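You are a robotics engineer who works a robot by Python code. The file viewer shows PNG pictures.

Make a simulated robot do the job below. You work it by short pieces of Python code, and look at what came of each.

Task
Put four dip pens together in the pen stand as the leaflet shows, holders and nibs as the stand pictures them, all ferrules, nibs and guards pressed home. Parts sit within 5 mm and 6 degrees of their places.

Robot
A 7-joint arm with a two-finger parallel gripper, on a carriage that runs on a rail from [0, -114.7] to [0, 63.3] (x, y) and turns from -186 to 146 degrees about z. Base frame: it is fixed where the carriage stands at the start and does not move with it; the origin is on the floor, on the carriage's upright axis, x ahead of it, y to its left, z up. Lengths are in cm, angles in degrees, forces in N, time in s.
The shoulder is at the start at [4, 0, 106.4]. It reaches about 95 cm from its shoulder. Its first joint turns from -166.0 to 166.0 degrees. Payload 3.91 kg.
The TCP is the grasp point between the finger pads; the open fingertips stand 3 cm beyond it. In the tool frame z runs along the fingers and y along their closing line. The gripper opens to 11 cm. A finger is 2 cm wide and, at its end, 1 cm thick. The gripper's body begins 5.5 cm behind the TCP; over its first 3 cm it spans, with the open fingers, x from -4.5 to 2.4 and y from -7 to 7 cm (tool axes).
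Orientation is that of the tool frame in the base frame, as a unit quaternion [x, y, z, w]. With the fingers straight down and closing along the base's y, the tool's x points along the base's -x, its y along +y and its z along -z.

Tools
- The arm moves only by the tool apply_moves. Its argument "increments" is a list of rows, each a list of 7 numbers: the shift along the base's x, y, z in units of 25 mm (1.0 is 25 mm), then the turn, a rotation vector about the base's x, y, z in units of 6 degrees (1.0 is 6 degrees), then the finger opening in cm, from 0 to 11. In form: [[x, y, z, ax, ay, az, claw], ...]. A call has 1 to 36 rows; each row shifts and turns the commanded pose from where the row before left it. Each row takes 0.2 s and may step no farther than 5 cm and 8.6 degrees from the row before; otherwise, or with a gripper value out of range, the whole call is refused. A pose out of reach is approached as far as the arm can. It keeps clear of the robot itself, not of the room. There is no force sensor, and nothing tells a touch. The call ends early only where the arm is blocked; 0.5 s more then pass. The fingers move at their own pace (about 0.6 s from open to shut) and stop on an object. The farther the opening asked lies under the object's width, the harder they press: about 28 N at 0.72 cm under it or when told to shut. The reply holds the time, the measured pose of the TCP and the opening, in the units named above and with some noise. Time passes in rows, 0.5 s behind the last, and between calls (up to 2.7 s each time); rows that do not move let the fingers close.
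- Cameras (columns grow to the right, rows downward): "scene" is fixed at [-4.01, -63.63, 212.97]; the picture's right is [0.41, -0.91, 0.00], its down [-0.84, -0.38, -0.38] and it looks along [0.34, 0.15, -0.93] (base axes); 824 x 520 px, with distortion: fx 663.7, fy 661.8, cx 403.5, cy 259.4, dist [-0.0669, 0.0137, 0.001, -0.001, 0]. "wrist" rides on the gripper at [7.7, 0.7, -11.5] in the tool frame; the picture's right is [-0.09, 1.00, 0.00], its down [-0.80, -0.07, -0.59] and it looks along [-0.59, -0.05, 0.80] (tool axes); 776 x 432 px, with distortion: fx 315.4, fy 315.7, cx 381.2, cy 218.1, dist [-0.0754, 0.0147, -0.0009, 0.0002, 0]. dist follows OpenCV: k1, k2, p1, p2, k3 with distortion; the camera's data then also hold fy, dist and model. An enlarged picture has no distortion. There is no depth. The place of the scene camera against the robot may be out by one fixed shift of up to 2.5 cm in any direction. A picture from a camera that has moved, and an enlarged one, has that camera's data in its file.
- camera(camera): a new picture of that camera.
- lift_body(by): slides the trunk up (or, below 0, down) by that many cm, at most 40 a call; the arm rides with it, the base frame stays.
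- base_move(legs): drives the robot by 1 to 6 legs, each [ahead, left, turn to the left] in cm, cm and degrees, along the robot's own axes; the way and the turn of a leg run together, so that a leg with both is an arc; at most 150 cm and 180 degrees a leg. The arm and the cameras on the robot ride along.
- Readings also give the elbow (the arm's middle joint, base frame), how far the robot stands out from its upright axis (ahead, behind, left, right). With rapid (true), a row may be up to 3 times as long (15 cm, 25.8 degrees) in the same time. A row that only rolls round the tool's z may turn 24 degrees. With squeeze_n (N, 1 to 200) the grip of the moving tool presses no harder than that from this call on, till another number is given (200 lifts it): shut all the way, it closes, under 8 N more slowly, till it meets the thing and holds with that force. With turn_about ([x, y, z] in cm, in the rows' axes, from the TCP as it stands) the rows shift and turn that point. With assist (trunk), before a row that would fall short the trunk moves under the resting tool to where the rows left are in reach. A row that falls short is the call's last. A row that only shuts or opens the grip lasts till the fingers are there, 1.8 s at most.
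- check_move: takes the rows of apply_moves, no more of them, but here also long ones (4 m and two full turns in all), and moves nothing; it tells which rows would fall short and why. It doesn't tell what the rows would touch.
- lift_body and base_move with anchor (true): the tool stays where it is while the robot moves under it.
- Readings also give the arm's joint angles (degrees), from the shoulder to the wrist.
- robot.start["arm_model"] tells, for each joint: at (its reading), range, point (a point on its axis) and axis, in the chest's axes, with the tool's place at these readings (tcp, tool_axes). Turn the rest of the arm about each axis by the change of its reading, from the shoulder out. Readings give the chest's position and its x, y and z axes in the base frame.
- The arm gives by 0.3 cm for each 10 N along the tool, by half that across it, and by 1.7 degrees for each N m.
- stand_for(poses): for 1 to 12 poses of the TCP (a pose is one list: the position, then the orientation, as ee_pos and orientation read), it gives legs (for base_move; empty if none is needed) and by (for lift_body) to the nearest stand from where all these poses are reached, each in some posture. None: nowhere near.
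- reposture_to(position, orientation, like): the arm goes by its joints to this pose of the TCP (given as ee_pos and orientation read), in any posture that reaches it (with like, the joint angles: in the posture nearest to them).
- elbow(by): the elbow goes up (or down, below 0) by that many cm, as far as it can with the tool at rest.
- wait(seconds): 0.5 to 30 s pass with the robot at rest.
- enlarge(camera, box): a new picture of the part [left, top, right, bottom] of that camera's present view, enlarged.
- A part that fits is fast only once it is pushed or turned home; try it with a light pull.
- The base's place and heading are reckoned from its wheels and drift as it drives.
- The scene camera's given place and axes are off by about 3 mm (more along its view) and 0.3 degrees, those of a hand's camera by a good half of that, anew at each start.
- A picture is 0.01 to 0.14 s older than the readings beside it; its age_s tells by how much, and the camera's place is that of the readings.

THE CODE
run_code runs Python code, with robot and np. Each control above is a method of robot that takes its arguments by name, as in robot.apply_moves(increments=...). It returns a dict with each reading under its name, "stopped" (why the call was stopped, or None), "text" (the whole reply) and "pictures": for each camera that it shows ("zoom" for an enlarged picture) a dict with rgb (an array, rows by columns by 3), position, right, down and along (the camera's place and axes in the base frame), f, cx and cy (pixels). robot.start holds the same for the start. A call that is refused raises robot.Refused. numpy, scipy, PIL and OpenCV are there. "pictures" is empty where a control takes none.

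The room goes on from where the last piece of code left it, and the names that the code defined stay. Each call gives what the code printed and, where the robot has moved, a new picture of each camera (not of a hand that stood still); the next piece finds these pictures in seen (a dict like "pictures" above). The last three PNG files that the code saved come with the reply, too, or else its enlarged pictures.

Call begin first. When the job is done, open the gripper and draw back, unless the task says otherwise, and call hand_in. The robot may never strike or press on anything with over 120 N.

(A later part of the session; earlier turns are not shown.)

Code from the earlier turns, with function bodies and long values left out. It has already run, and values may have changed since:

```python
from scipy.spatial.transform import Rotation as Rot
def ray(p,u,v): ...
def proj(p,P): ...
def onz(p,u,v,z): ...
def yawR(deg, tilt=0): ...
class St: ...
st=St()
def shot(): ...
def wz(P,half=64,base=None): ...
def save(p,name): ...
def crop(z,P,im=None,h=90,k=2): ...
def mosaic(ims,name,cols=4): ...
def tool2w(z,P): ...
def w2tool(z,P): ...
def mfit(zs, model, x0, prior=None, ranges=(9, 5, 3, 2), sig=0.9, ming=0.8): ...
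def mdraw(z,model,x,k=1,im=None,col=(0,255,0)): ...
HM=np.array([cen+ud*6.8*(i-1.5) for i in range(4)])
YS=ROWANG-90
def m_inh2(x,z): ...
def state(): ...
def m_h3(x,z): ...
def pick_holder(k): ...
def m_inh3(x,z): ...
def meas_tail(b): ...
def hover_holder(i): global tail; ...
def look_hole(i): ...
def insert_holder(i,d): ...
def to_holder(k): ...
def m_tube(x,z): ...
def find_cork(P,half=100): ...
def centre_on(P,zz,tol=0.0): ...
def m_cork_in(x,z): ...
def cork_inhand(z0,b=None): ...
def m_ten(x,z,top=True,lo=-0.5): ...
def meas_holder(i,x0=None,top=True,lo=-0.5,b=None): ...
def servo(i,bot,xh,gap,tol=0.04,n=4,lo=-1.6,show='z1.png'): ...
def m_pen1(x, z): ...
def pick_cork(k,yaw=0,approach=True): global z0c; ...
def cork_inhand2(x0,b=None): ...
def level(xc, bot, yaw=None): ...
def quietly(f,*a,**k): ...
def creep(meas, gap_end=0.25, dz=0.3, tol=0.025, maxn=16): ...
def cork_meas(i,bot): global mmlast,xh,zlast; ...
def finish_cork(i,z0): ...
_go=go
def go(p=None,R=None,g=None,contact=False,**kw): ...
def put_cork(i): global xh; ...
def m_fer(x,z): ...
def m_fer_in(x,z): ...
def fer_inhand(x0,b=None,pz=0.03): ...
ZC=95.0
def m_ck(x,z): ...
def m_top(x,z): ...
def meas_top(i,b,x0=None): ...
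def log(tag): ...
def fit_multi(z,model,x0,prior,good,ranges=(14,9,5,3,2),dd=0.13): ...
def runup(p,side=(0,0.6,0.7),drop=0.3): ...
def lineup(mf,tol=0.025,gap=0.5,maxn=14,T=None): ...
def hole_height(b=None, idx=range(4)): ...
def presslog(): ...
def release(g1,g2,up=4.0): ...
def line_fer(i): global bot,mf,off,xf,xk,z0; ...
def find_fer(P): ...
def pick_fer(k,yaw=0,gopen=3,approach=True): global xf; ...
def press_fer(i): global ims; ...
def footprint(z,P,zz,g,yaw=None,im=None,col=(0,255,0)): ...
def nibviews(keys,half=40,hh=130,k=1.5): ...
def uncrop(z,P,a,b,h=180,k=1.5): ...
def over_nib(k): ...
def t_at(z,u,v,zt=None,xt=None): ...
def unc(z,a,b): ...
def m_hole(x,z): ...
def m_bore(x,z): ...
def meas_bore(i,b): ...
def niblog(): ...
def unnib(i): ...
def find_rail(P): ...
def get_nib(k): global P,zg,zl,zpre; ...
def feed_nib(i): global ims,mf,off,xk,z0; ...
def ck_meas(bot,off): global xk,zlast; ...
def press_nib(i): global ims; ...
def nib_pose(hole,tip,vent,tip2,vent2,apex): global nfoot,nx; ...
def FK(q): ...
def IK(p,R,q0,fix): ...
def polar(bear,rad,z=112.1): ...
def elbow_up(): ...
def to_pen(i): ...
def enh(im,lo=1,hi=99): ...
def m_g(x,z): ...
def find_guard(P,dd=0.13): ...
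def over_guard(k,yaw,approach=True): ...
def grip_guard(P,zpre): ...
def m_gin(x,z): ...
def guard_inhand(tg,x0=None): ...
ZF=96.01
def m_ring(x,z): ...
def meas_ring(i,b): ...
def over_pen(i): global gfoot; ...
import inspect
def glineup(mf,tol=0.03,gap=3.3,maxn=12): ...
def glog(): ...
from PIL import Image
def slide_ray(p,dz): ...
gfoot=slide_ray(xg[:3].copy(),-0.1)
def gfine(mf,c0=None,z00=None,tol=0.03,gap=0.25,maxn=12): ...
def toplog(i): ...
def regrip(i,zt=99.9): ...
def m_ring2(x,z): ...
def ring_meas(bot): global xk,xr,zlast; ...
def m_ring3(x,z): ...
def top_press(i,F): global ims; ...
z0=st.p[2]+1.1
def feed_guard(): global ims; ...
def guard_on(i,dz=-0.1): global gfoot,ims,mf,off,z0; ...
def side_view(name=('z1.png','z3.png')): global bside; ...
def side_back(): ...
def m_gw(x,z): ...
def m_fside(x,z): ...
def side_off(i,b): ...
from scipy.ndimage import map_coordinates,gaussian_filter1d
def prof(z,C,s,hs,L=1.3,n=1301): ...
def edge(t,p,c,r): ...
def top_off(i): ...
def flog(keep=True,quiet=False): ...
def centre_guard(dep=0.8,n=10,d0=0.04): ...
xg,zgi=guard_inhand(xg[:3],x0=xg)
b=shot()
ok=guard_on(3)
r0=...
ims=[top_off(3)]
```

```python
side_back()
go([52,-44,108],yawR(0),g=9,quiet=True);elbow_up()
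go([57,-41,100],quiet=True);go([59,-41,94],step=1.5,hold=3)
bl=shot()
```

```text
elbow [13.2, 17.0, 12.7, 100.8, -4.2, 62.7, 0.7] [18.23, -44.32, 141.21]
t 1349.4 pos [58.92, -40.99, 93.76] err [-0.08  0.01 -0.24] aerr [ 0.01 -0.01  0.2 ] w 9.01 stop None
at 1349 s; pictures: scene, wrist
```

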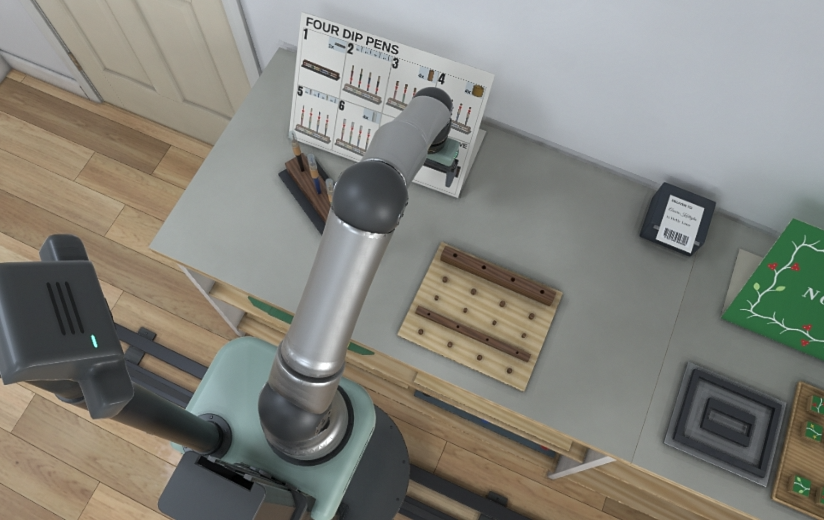

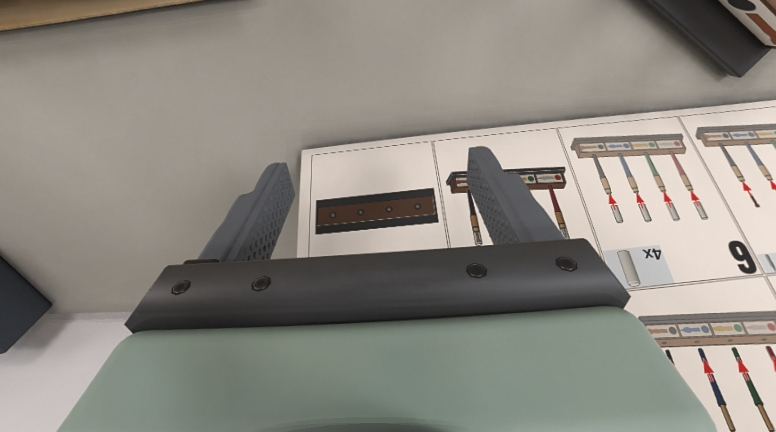

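```python
Rl=Rot.from_euler('y',-20,degrees=True)*yawR(0);print(Rl.apply([0,0,1]))
go([61,-40.5,92],Rl,g=0,step=1,hold=4)
bl=shot()
```

```text
[ 0.342  0.    -0.94 ]
t 1351.3 pos [61.05, -40.43, 91.81] err [ 0.05  0.07 -0.19] aerr [-0.06 -0.04  0.34] w 2.72 stop None
at 1351 s; pictures: scene, wrist
```

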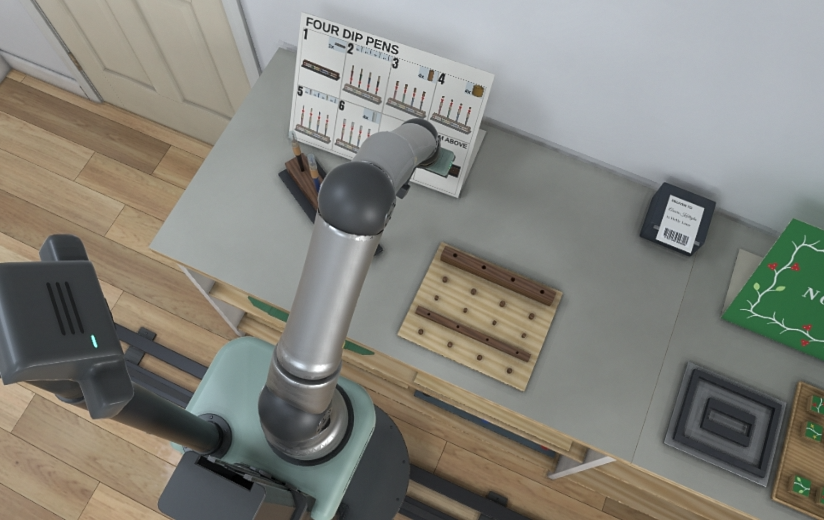

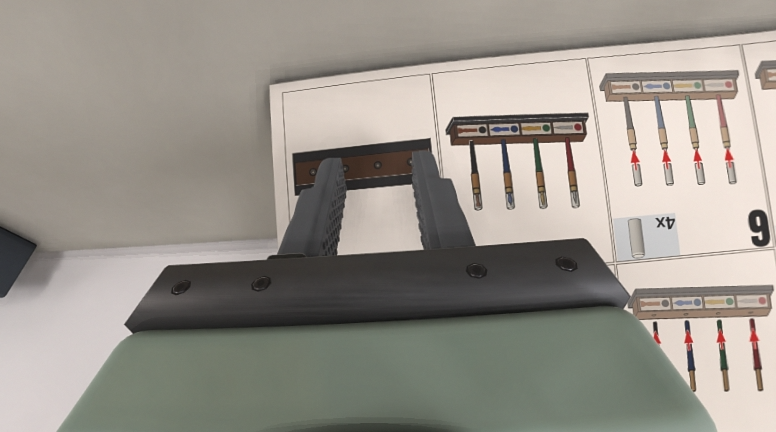

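```python
bl=shot()
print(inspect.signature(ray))
G=bl['rgb'].astype(float).mean(2)
def linepts(p0,p1,n=30,r=4):
    p0=np.array(p0,float);p1=np.array(p1,float);d=(p1-p0)/np.linalg.norm(p1-p0);nn=np.array([-d[1],d[0]]);out=[]
    for t in np.linspace(0.05,0.95,n):
        c=p0+t*(p1-p0);s=np.linspace(-r,r,41);P=c+s[:,None]*nn
        v=map_coordinates(G,[P[:,1],P[:,0]],order=1);w=np.clip(np.median(v)-v-4,0,None)
        if w.sum()>0: out.append(c+nn*(w@s)/w.sum())
    return np.array(out)
def planeN(pts):
    R=np.array([np.ravel(ray(bl,u,v)) for u,v in pts]);R/=np.linalg.norm(R,axis=1)[:,None]
    for it in range(2):
        n=np.linalg.svd(R)[2][-1];e=np.abs(R@n);R=R[e<max(2.5*np.median(e),1e-4)]
    return n
V=[planeN(linepts((283,95),(292,150))),planeN(linepts((432,76),(437,135))),planeN(linepts((588,60),(610,235))),planeN(linepts((742,47),(773,240)))]
H=[planeN(linepts((285,92),(430,74))),planeN(linepts((435,73),(586,58))),planeN(linepts((592,58),(740,45))),planeN(linepts((620,263),(772,253)))]
ev=np.linalg.svd(np.array(V))[2][-1];ev*=np.sign(ev[2]);eh=np.linalg.svd(np.array(H))[2][-1];eh*=-np.sign(eh[1])
print(ev,eh,np.degrees(np.arccos(ev@eh)),np.degrees(np.arctan2(np.hypot(*ev[:2]),ev[2])))
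eh=eh-ev*(eh@ev);eh/=np.linalg.norm(eh);nl=np.cross(eh,ev)
O=np.ravel(onz(bl,430,66,79.9))
def onleaf(p,u,v):
    r=np.ravel(ray(p,u,v));return p['position']+r*((O-p['position'])@nl)/(r@nl)
def rect(C,w,h,ppc=300,half=40):
    z=wz(C,half=half,base=bl);a,bb=np.meshgrid(np.arange(-w/2,w/2,1/ppc),-np.arange(-h/2,h/2,1/ppc))
    P=C+a.reshape(-1,1)*eh+bb.reshape(-1,1)*ev;uv=proj(z,P)
    return np.stack([map_coordinates(z['rgb'][...,c].astype(float),[uv[:,1],uv[:,0]],order=3).reshape(a.shape) for c in range(3)],2).clip(0,255).astype(np.uint8)
RI=[rect(onleaf(bl,u,v),1.1,3.4,300,half=50) for u,v in ((573,189),(541,189.5),(508,190),(476,191))]
Image.fromarray(np.hstack(RI)).save('z1.png')
```

```text
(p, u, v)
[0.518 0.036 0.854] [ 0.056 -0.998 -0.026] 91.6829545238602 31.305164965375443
at 1352 s; pictures: z1.png
```

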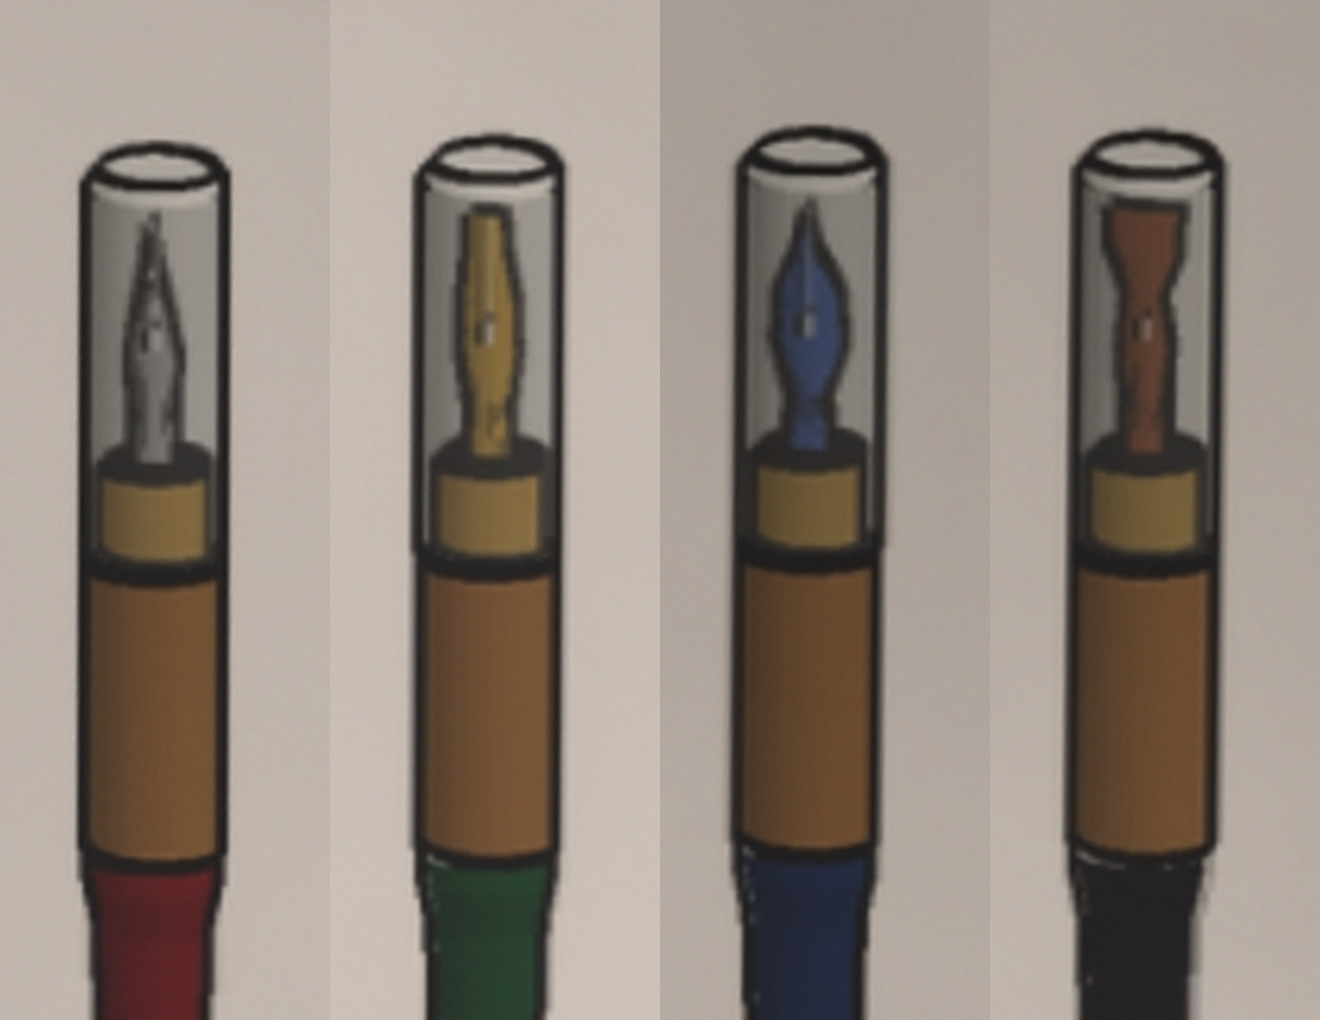

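```python
go([57,-41,100],yawR(0),g=3.4,step=2,quiet=True);go([52,-41,108],quiet=True)
go([HM[1][0],HM[1][1],108],yawR(YS),quiet=True);elbow_up()
def grab(i,zt=99.85):
    global gfoot,z0,xg
    go([HM[i][0],HM[i][1],104.0],g=3.0,step=1.5,hold=2,quiet=True)
    regrip(i,zt);_go(hold=3,squeeze_n=200,quiet=True)
    b=shot();h=hole_height(b);z=wz(tool2w(b,[0,0,3.2]),half=66,base=b)
    xc,qc=fit_multi(z,m_ck,[HM[i][0],HM[i][1],ZC],np.array([1,1,.001]),0.8);t=w2tool(z,xc);best=None
    for dx in (0,0.06,-0.06,0.12,-0.12):
        x,q=mfit(z,m_gfoot,[t[0]+dx,0.017,h-ZF+1.0,0.762],prior=np.array([1,1,.001,.005]),ranges=(6,4,2.5),sig=1.1,ming=0.3)
        if best is None or sum(q[0])>best[0]: best=(sum(q[0]),x,q)
    gfoot=best[1][:3].copy();z0=h+1.0;print('gfoot',best[1],best[2],'h',h)
    save(mdraw(z,m_gfoot,best[1],2),'z2.png')
def m_gfoot(x,z):
    C=tool2w(z,x[:3]);a=z['tR'].apply([0,0,-1.]);ro=x[3]
    return C,a,[('side',0.1,0.7,ro,ro,8),('arc',0,ro,105,255,30)]
grab(1)
```

```text
elbow [-7.6, 11.3, 14.7, 108.6, -3.2, 60.5, 54.1] [14.98, -39.27, 142.79]
[ 45.242 -26.09   95.   ] [0.97, 0.95, 1.0] [-0.045  0.03   0.   ]
[ 45.313 -26.086  95.   ] [1.0, 0.95, 0.57] [0.023 0.047 1.761]
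t 1363.2 pos [45.35, -26.18, 99.68] err [ 0.08 -0.08 -0.14] aerr [ 0.11  0.07 -0.1 ] w 1.51 stop None
gfoot [-0.165 -0.019  4.676  0.757] [[0.88, 0.5]] h 99.685941402068
at 1364 s; pictures: scene, wrist, z2.png
```

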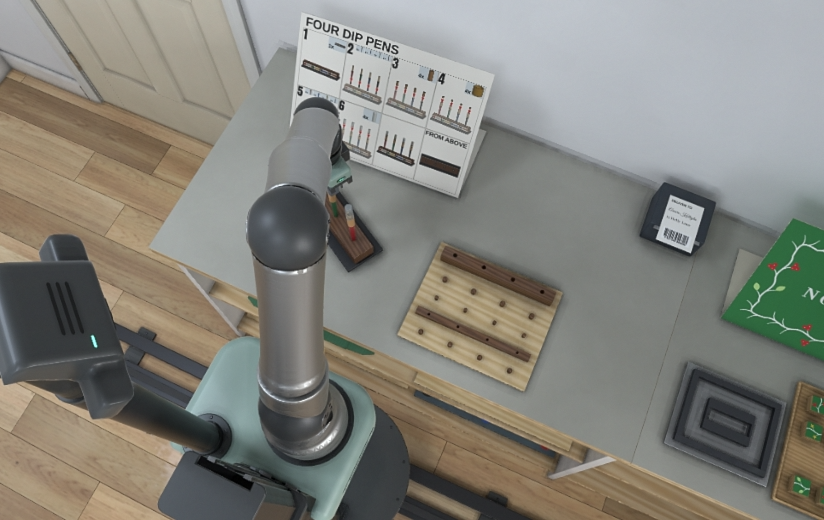

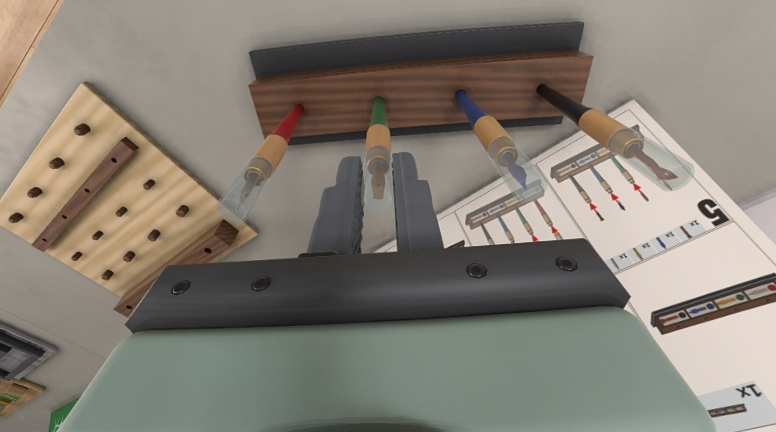

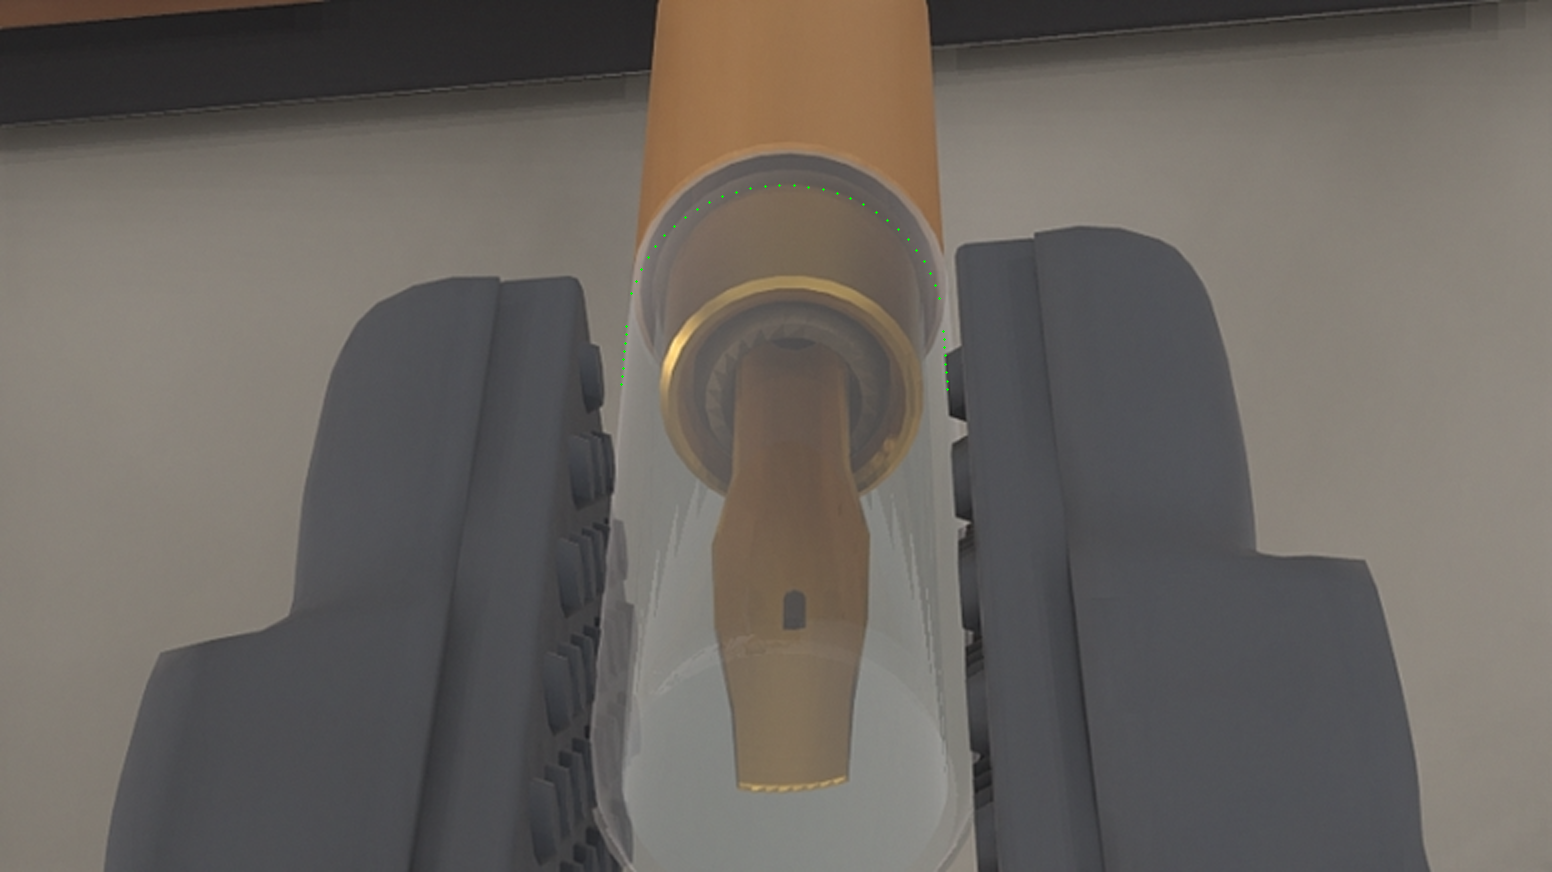

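```python
gfoot=np.array([0.02,0.017,gfoot[2]]);ims=[]
flog()
_go(st.p+[0,0,0.45],step=0.1,hold=2,quiet=True);flog()
def refoot():
    global gfoot
    b=shot();z=wz(tool2w(b,[0,0,3.2]),half=66,base=b);best=None
    for dx in (0,0.04,-0.04):
        x,q=mfit(z,m_gfoot,[gfoot[0]+dx,0.017,gfoot[2],0.762],prior=np.array([1,1,.001,.005]),ranges=(4,3,2),sig=1.1,ming=0.3)
        if best is None or sum(q[0])>best[0]: best=(sum(q[0]),x,q)
    gfoot=best[1][:3].copy();print('gfoot',best[1],best[2]);save(mdraw(z,m_gfoot,best[1],2),'z2.png')
refoot()
mosaic(ims,'z1.png',3)
```

```text
cmd 0.87  seen depth 1.00 lag -0.13 | ring: app.depth 1.03 (diff 0.03) y 0.020 q 2.9
cmd 0.42  seen depth 0.53 lag -0.11 | ring: app.depth 0.60 (diff 0.08) y 0.053 q 2.8
gfoot [0.008 0.023 4.676 0.76 ] [[0.56, 1.0]]
at 1366 s; pictures: scene, wrist, z2.png, z1.png
```

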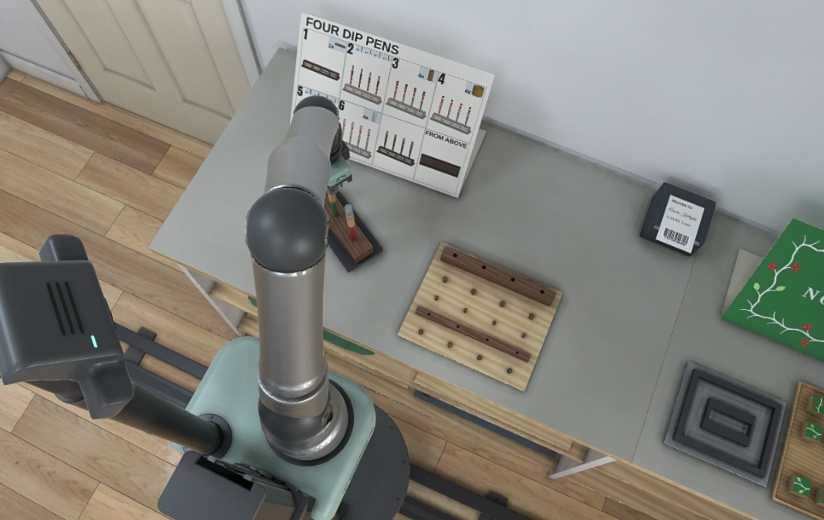

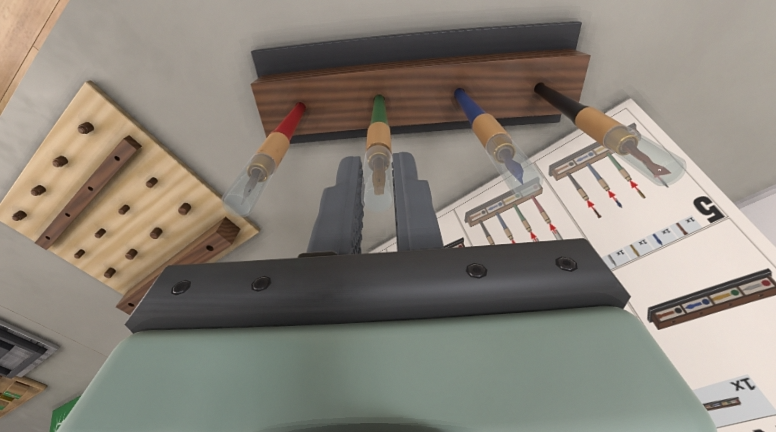

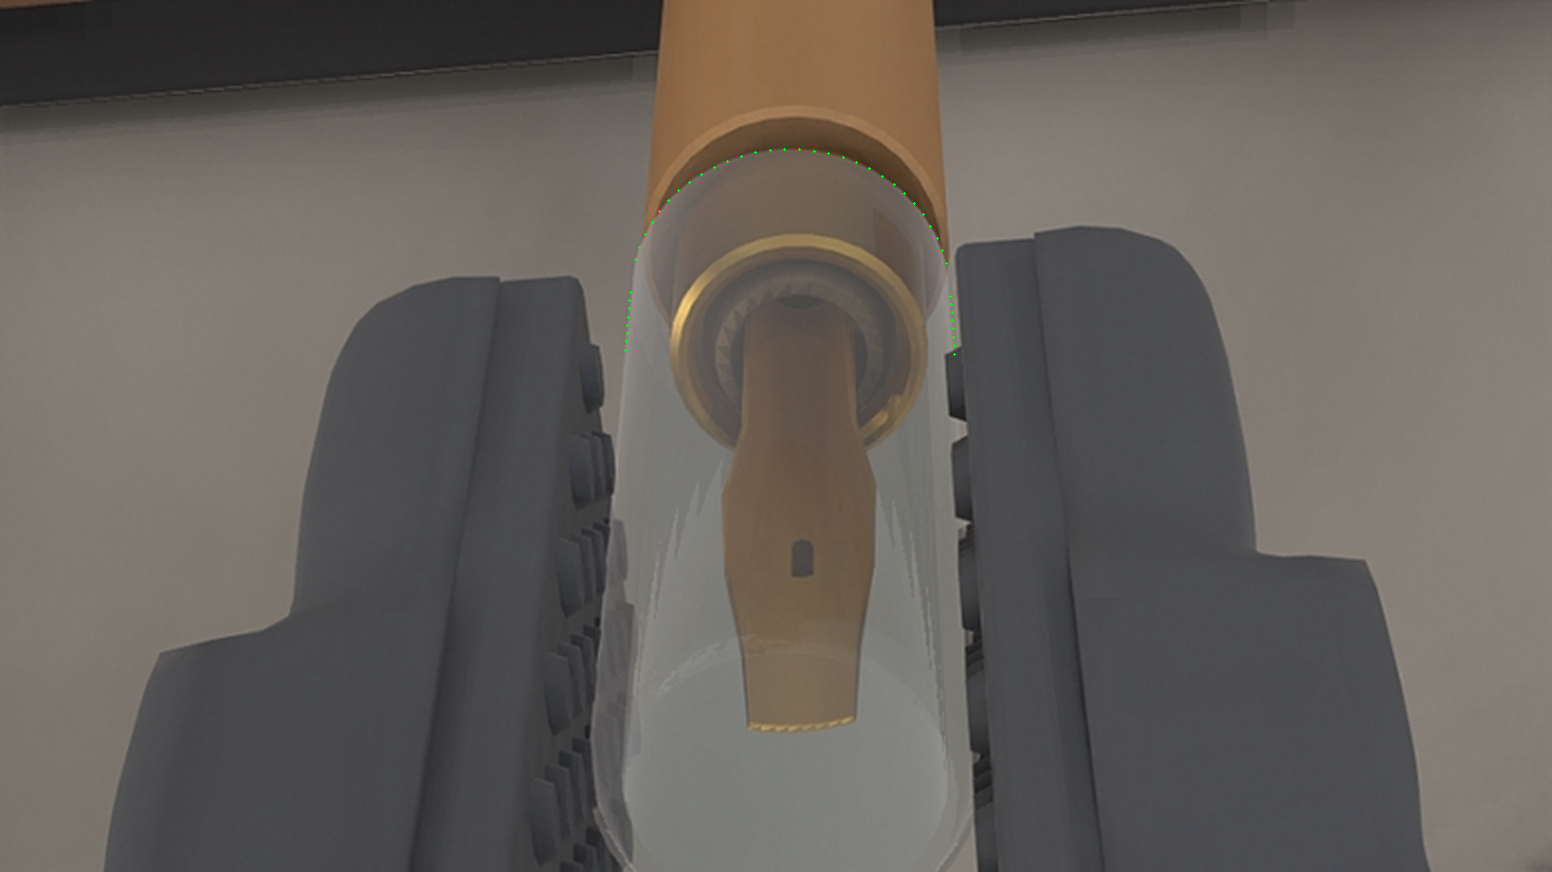

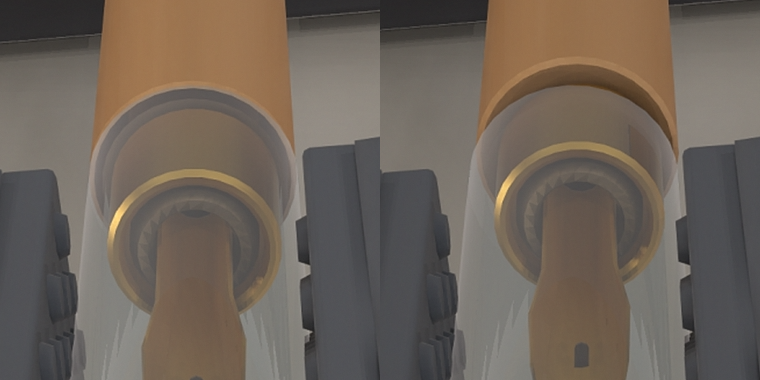

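```python
def centre_guard(dep=0.7,n=8,d0=0.03,tol=0.028,verbose=False):
    for k in range(n):
        _go([st.p[0],st.p[1],z0-dep],step=0.12,hold=1,quiet=True);r=flog(False,True)
        ex=-(r['app']-r['dep']-d0)*0.47;ey=r['y']
        if verbose: print('   centre %d: ex %.3f ey %.3f q %.1f'%(k,ex,ey,r['q']))
        if np.hypot(ex,ey)<tol or r['q']<2.2 or k==n-1: return r
        Ty=st.R.apply([0,1,0]);Tx=st.R.apply([1,0,0])
        _go(st.p+0.7*(ey*Ty+ex*Tx)+[0,0,0.25],step=0.15,quiet=True)
def trial(F,n=8,hold=3):
    r0=centre_guard(n=n)
    _go([st.p[0],st.p[1],z0-(1.0+r0['lag']+0.03*F)],step=0.1,hold=hold,quiet=True);r1=flog(False,True)
    _go([st.p[0],st.p[1],z0-0.35],step=0.1,hold=1,quiet=True);r2=flog(True,True)
    print('F %4.1f (got %4.1f) | before x %.3f y %.3f | pressed dep %.2f x %.3f y %.3f q %.1f | pulled dep %.2f app %.2f q %.1f %s'%(F,(r1['lag']-r0['lag'])/0.03,-(r0['app']-r0['dep']-0.03)*0.47,r0['y'],r1['dep'],-(r1['app']-r1['dep']-0.03)*0.47,r1['y'],r1['q'],r2['dep'],r2['app'],r2['q'],'HELD' if r2['app']>0.85 else ''))
    return r2['app']>0.85
ims=[]
for F in (2,4,7,10,13,16,20,25):
    if trial(F): break
mosaic(ims,'z1.png',4)
```

```text
F  2.0 (got  1.6) | before x 0.018 y -0.016 | pressed dep 1.01 x 0.019 y -0.032 q 2.9 | pulled dep 0.44 app 0.46 q 2.9 
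F  4.0 (got  2.9) | before x 0.022 y 0.002 | pressed dep 1.03 x 0.024 y 0.007 q 2.9 | pulled dep 0.42 app 0.45 q 2.9 
F  7.0 (got  5.8) | before x 0.011 y -0.006 | pressed dep 1.04 x 0.015 y 0.007 q 2.9 | pulled dep 0.52 app 0.56 q 2.9 
F 10.0 (got  8.2) | before x 0.023 y -0.010 | pressed dep 1.05 x -0.006 y -0.006 q 2.8 | pulled dep 0.47 app 0.44 q 2.9 
F 13.0 (got 10.8) | before x 0.020 y -0.001 | pressed dep 1.07 x 0.012 y 0.029 q 2.8 | pulled dep 0.44 app 0.39 q 2.9 
F 16.0 (got 13.6) | before x 0.012 y 0.020 | pressed dep 1.07 x 0.030 y 0.033 q 2.8 | pulled dep 0.40 app 0.45 q 2.9 
F 20.0 (got 17.3) | before x -0.008 y 0.024 | pressed dep 1.08 x 0.005 y 0.032 q 2.8 | pulled dep 0.35 app 0.48 q 2.7 
F 25.0 (got 19.0) | before x 0.005 y -0.019 | pressed dep 1.18 x 0.028 y 0.009 q 2.2 | pulled dep 0.30 app 0.34 q 3.0
at 1420 s; pictures: scene, wrist, z1.png
```

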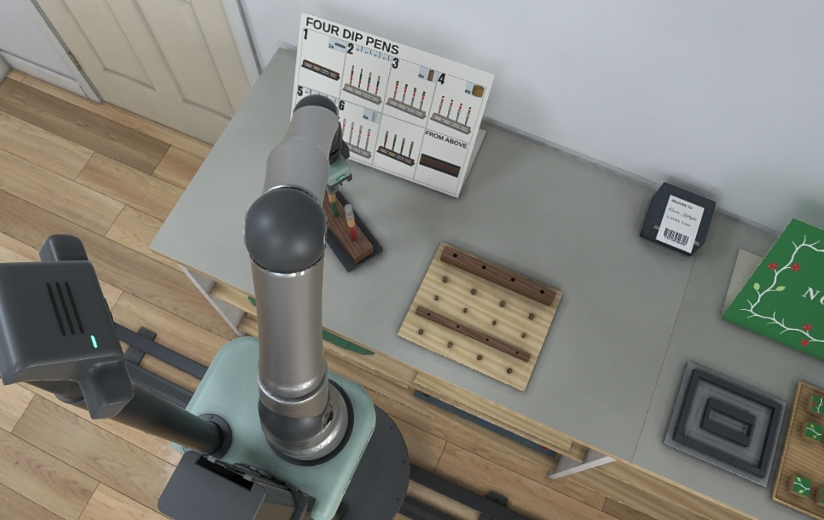

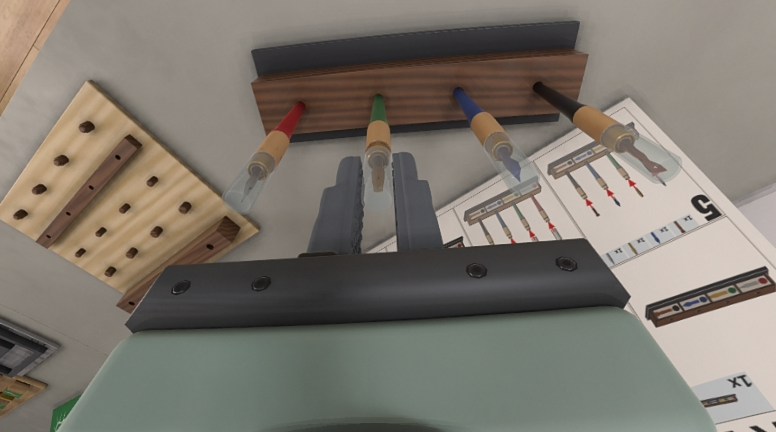

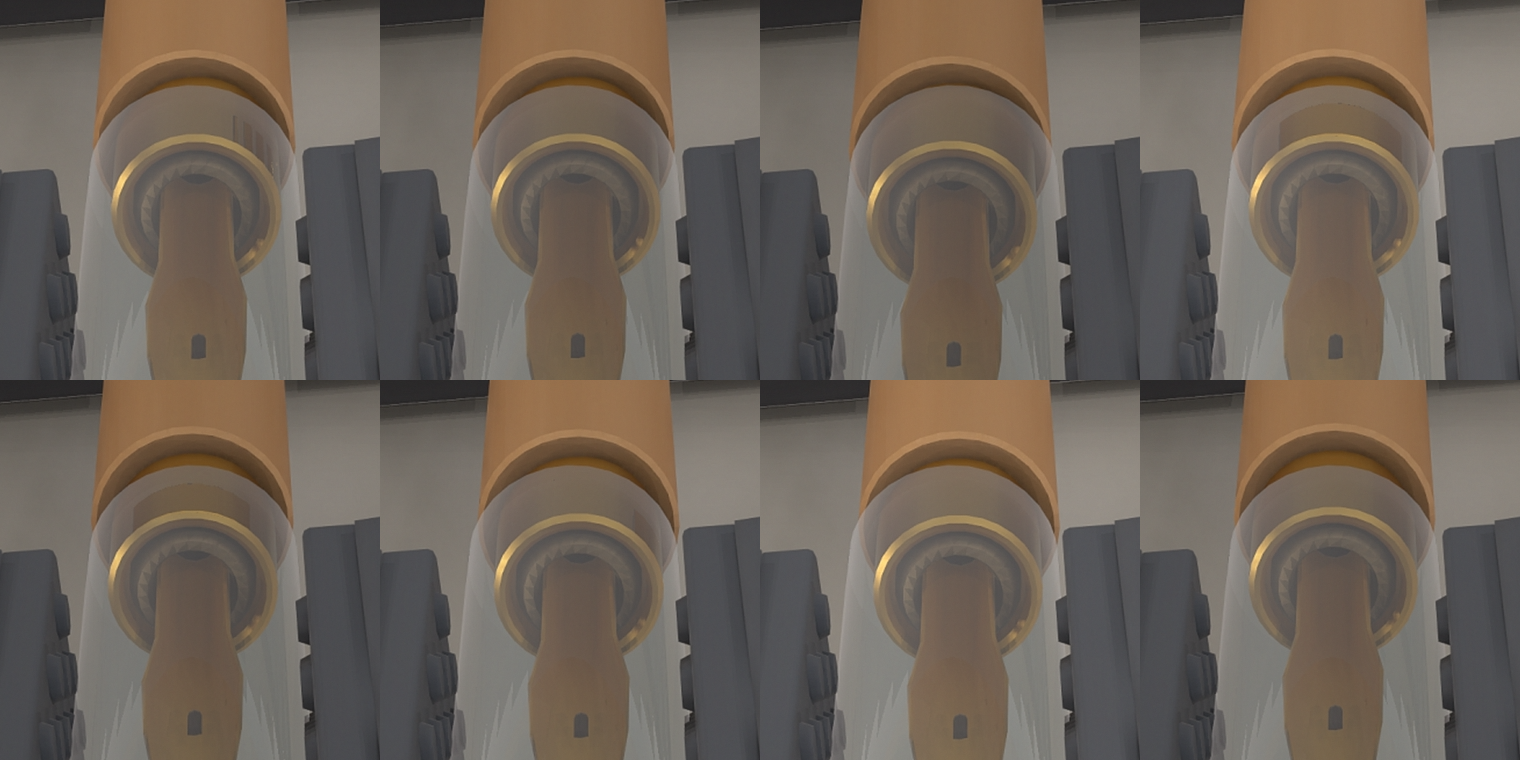

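```python
def hh(b):
    try: h=hole_height(b)
    except Exception: h=np.nan
    return h if np.isfinite(h) and abs(h-b['tp'][2])<0.4 else b['tp'][2]
def flog(keep=True,quiet=False):
    b=shot();h=hh(b);z=wz(tool2w(b,[0,0,4.6]),half=50,base=b)
    zt=float(np.clip(h-ZF,gfoot[2]-1.2,gfoot[2]));best=None
    for dz in (0,0.12,-0.12,-0.3,-0.5,-0.7):
        for dy in (0,0.05,-0.05):
            x,q=mfit(z,m_ring3,[gfoot[0],gfoot[1]+dy,zt+dz],prior=np.array([.001,1,1]),ranges=(5,3,2))
            if best is None or sum(q[0])>best[0]: best=(sum(q[0]),x,q[0])
            if best[0]>2.6: break
        if best[0]>2.6: break
    if keep: ims.append(crop(z,tool2w(b,[0,0,4.6]),None,190,0.66))
    app=gfoot[2]-best[1][2];y=best[1][1]-gfoot[1];dep=z0-h
    if not quiet: print('cmd %.2f  seen depth %.2f lag %.2f | ring: app.depth %.2f (diff %.2f) y %.3f q %.1f'%(z0-st.p[2],dep,h-st.p[2],app,app-dep,y,best[0]))
    return dict(lag=h-st.p[2],dep=dep,app=app,y=y,q=best[0])
def yaw_trial(yaw,F=22):
    _go([st.p[0],st.p[1],z0-0.45],step=0.15,quiet=True)
    _go(R=yawR(yaw),astep=5,hold=1,quiet=True)
    print('%4d'%(yaw-YS),end=' ');return trial(F,n=3,hold=2)
ims=[];held=False
for dy in range(10,70,10):
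    held=yaw_trial(YS+dy)
    if held: break
mosaic(ims,'z1.png',6)
```

```text
  10 F 22.0 (got 19.0) | before x 0.018 y -0.019 | pressed dep 1.09 x 0.007 y 0.010 q 2.8 | pulled dep 0.25 app 0.24 q 3.0 
  20 F 22.0 (got 20.5) | before x 0.026 y 0.001 | pressed dep 1.05 x 0.007 y 0.023 q 2.8 | pulled dep 0.27 app 0.25 q 2.9 
  30 F 22.0 (got 19.8) | before x -0.035 y -0.003 | pressed dep 1.06 x -0.001 y 0.070 q 2.7 | pulled dep 0.22 app 0.31 q 2.8 
  40 F 22.0 (got 19.6) | before x -0.009 y 0.001 | pressed dep 1.07 x -0.034 y -0.002 q 2.5 | pulled dep 0.32 app 0.41 q 2.9 
  50 F 22.0 (got 20.4) | before x -0.002 y 0.013 | pressed dep 1.05 x -0.023 y 0.024 q 2.6 | pulled dep 0.25 app 0.25 q 2.9 
  60 F 22.0 (got  7.8) | before x -0.010 y 0.026 | pressed dep 1.43 x 0.117 y 0.033 q 1.9 | pulled dep 0.33 app 0.29 q 3.0
at 1480 s; pictures: scene, wrist, z1.png
```

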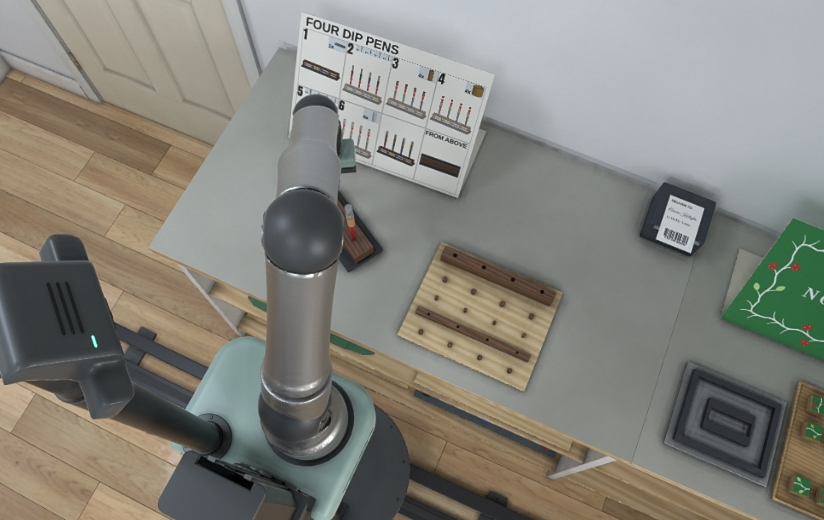

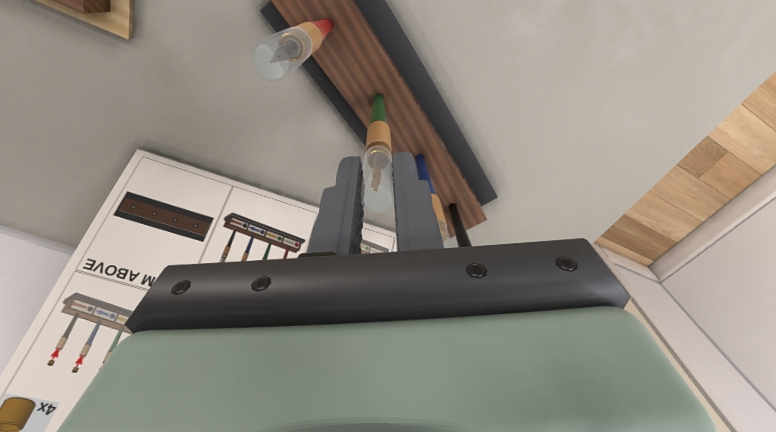

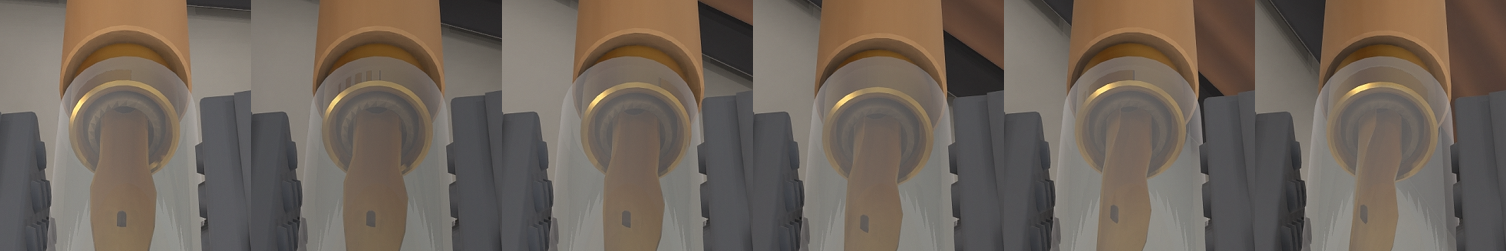

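```python
def trial(F,n=8,hold=3,pull=0.45):
    r0=centre_guard(n=n)
    lag=float(np.clip(r0['lag'],-0.22,0.12))
    _go([st.p[0],st.p[1],z0-(1.0+lag+0.03*F)],step=0.12,hold=hold,quiet=True)
    _go([st.p[0],st.p[1],z0-(pull+lag)],step=0.15,hold=1,quiet=True);r2=flog(True,True)
    print('lag %.2f before x %.3f y %.3f q %.1f | pulled dep %.2f app %.2f q %.1f %s'%(lag,-(r0['app']-r0['dep']-0.03)*0.47,r0['y'],r0['q'],r2['dep'],r2['app'],r2['q'],'HELD' if r2['app']>0.85 else ''))
    assert r2['app']>0.1 or r2['q']<2
    return r2['app']>0.85
ims=[]
for dy in range(70,230,10):
    held=yaw_trial(YS+dy)
    if held: break
mosaic(ims,'z1.png',6);print(st.last['text'])
```

```text
70 lag 0.12 before x -0.004 y -0.012 q 2.8 | pulled dep 0.46 app 0.51 q 2.9 
  80 lag 0.12 before x -0.048 y 0.014 q 3.0 | pulled dep 0.49 app 0.63 q 3.0 
  90 lag 0.02 before x -0.014 y -0.016 q 3.0 | pulled dep 0.49 app 0.56 q 3.0 
 100 lag -0.05 before x -0.027 y 0.000 q 3.0 | pulled dep 0.39 app 0.48 q 2.9 
 110 lag 0.01 before x 0.004 y 0.016 q 2.8 | pulled dep 0.48 app 0.61 q 3.0 
 120 lag -0.06 before x -0.001 y 0.011 q 2.9 | pulled dep 0.41 app 0.47 q 2.9 
 130 lag -0.10 before x 0.023 y -0.002 q 3.0 | pulled dep 0.51 app 0.53 q 3.0 
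 140 lag -0.12 before x -0.002 y 0.015 q 3.0 | pulled dep 0.49 app 0.52 q 3.0 
 150 lag -0.11 before x 0.008 y 0.016 q 2.6 | pulled dep 0.53 app 0.64 q 2.9 
 160 lag -0.15 before x -0.005 y 0.013 q 2.9 | pulled dep 0.62 app 0.57 q 2.2 
 170 lag -0.22 before x -0.001 y 0.037 q 2.7 | pulled dep 0.58 app 0.69 q 2.8 
 180 lag -0.22 before x -0.009 y -0.001 q 3.0 | pulled dep 0.62 app 0.66 q 3.0 
 190 lag -0.22 before x -0.016 y -0.020 q 2.9 | pulled dep 0.73 app 0.78 q 3.0 
 200 lag -0.22 before x 0.012 y 0.049 q 3.0 | pulled dep 0.72 app 0.76 q 3.0 
 210 lag -0.22 before x -0.015 y -0.002 q 2.9 | pulled dep 0.79 app 0.80 q 2.8 
 220 lag -0.22 before x -0.014 y 0.019 q 2.8 | pulled dep 0.88 app 0.95 q 2.8 HELD
clock: 1598.6
ee_pos: [45.32, -26.17, 99.78]
orientation: [0.996, 0.085, 0.0, 0.001]
gripper_width: 1.47
joint angles: [29.4, 30.3, 63.0, 114.7, -33.2, 55.3, -139.3]
elbow: [23.69, -48.89, 138.01]
joints allow a turn about the tool's z of: [350.0, -60.0]
trunk travel left (down, up): [-50.8, 8.2]
robot x, y, heading: [-0.1, -41.6, 0.2]
stands out: [55.4, 20.9, 126.1, 94.0]
chest position: [0.08, -41.77, 106.21]
chest axes: [[1.0, 0.0, 0.0001], [0.0, 1.0, 0.0], [-0.0001, 0.0, 1.0]]
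at 1599 s; pictures: scene, wrist, z1.png
```

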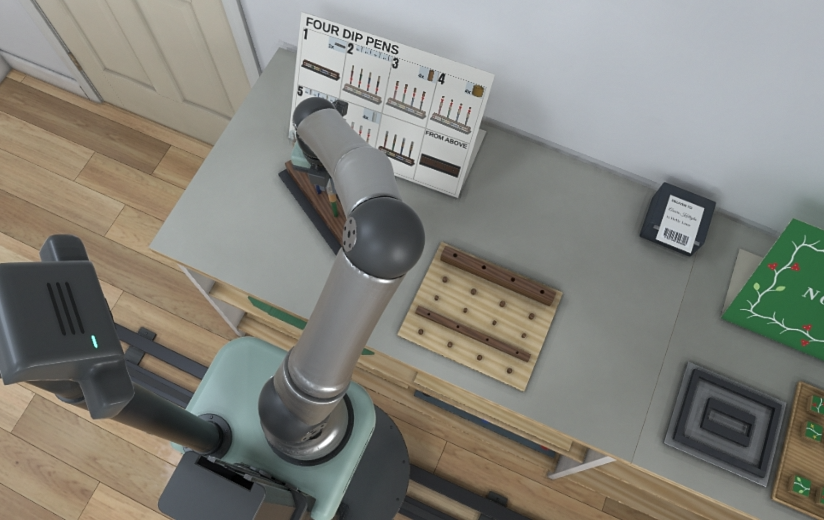

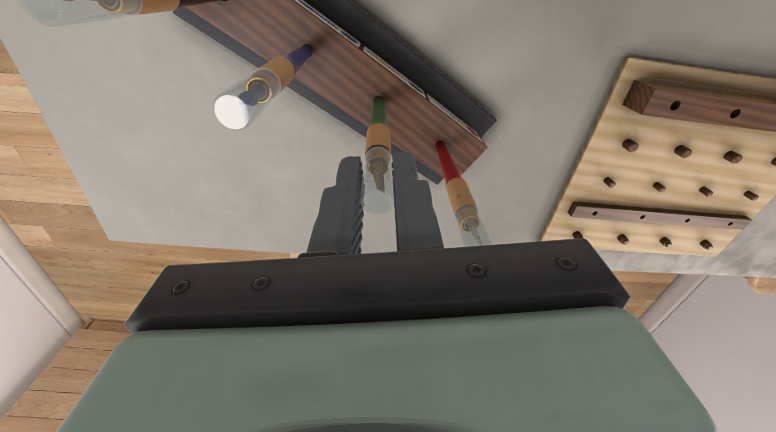

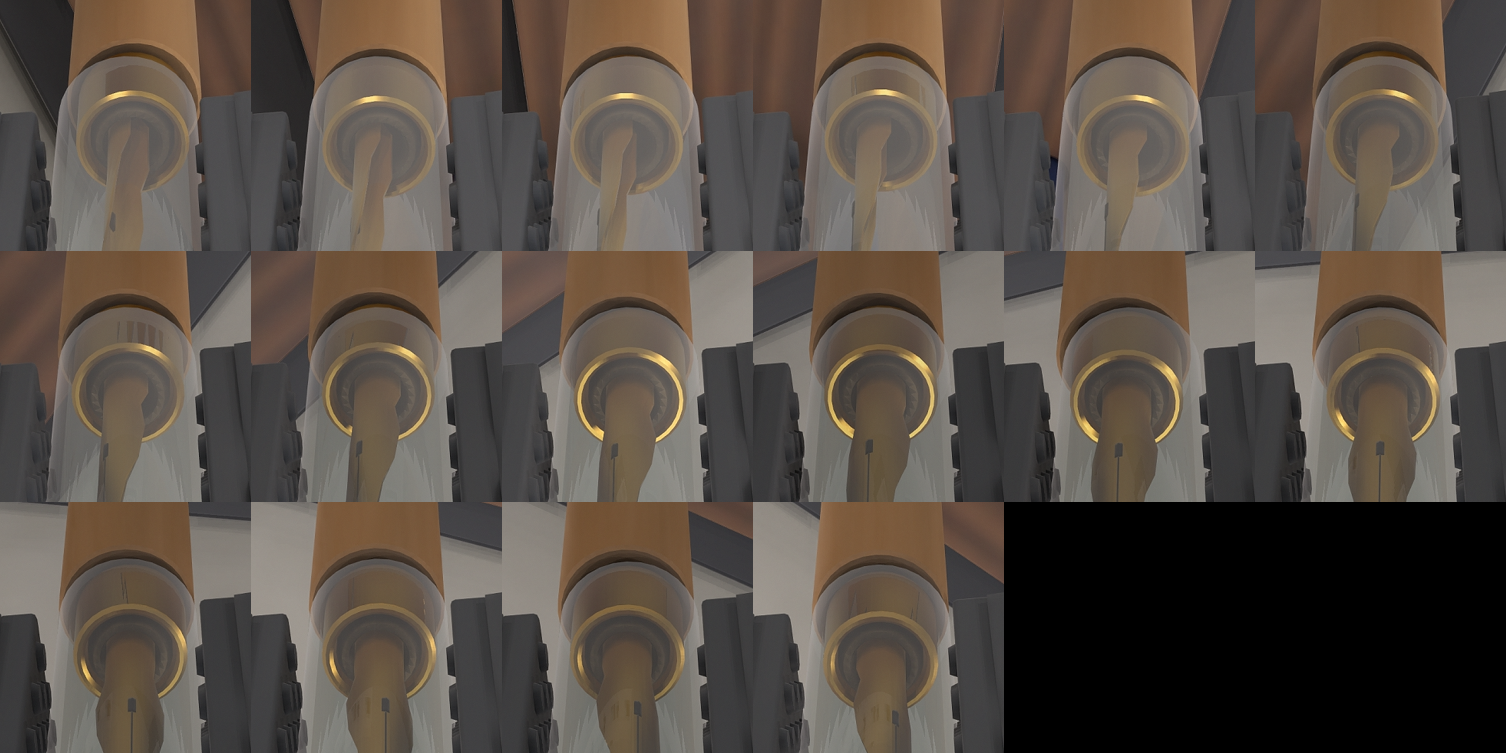

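```python
_go(st.p+[0,0,-0.35],step=0.1,hold=2,quiet=True);flog(False)
release(2.2,3.4,4.5)
go([HM[1][0],HM[1][1],108],quiet=True);go(R=yawR(YS+110),quiet=True);go(R=yawR(YS),quiet=True);elbow_up()
def grab(i,zt=99.9):
    global gfoot,z0
    go([HM[i][0],HM[i][1],104.0],g=3.0,step=1.5,hold=2,quiet=True)
    regrip(i,zt);_go(hold=3,squeeze_n=200,quiet=True)
    b=shot();h=hh(b);z=wz(tool2w(b,[0,0,4.0]),half=56,base=b);best=None
    for dx in (0,0.08,-0.08,0.16,-0.16):
        x,q=mfit(z,m_ring3,[dx,0.02,h-ZF],prior=np.array([1,1,.001]),ranges=(5,3,2))
        if best is None or sum(q[0])>best[0]: best=(sum(q[0]),x,q[0])
    gfoot=np.array([best[1][0],0.02,h-ZF+1.0]);z0=h+1.0
    _go(st.p+[0,0,0.45],step=0.1,hold=2,quiet=True);refoot();flog(False)
grab(1)
ims=[]
for dy in range(10,140,10):
    held=yaw_trial(YS+dy)
    if held: break
mosaic(ims,'z1.png',6)
```

```text
cmd 0.58  seen depth 1.10 lag -0.52 | ring: app.depth 1.16 (diff 0.06) y 0.013 q 2.8
   elbow [1.7, 12.6, 25.8, 108.8, -6.6, 60.1, 57.2] [15.59, -40.36, 142.72]
[ 45.438 -26.085  95.   ] [0.95, 1.0, 0.36] [ 0.045  0.004 -0.   ]
[ 45.351 -26.138  95.   ] [1.0, 0.95, 0.29] [-0.072  0.04   1.596]
t 1617.9 pos [45.21, -26.15, 99.39] err [-0.12 -0.04 -0.41] aerr [-0.26  0.08  0.08] w 1.46 stop None
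gfoot [0.045 0.026 4.425 0.759] [[0.56, 0.93]]
cmd 0.18  seen depth 0.61 lag -0.42 | ring: app.depth 0.76 (diff 0.15) y 0.027 q 1.7
  10 lag -0.22 before x -0.021 y 0.003 q 2.7 | pulled dep 0.72 app 0.83 q 2.2 
  20 lag -0.22 before x 0.025 y -0.003 q 3.0 | pulled dep 0.75 app 0.70 q 2.8 
  30 lag -0.22 before x 0.009 y -0.007 q 2.9 | pulled dep 0.81 app 0.95 q 1.8 HELD
at 1643 s; pictures: scene, wrist, z2.png, z1.png
```

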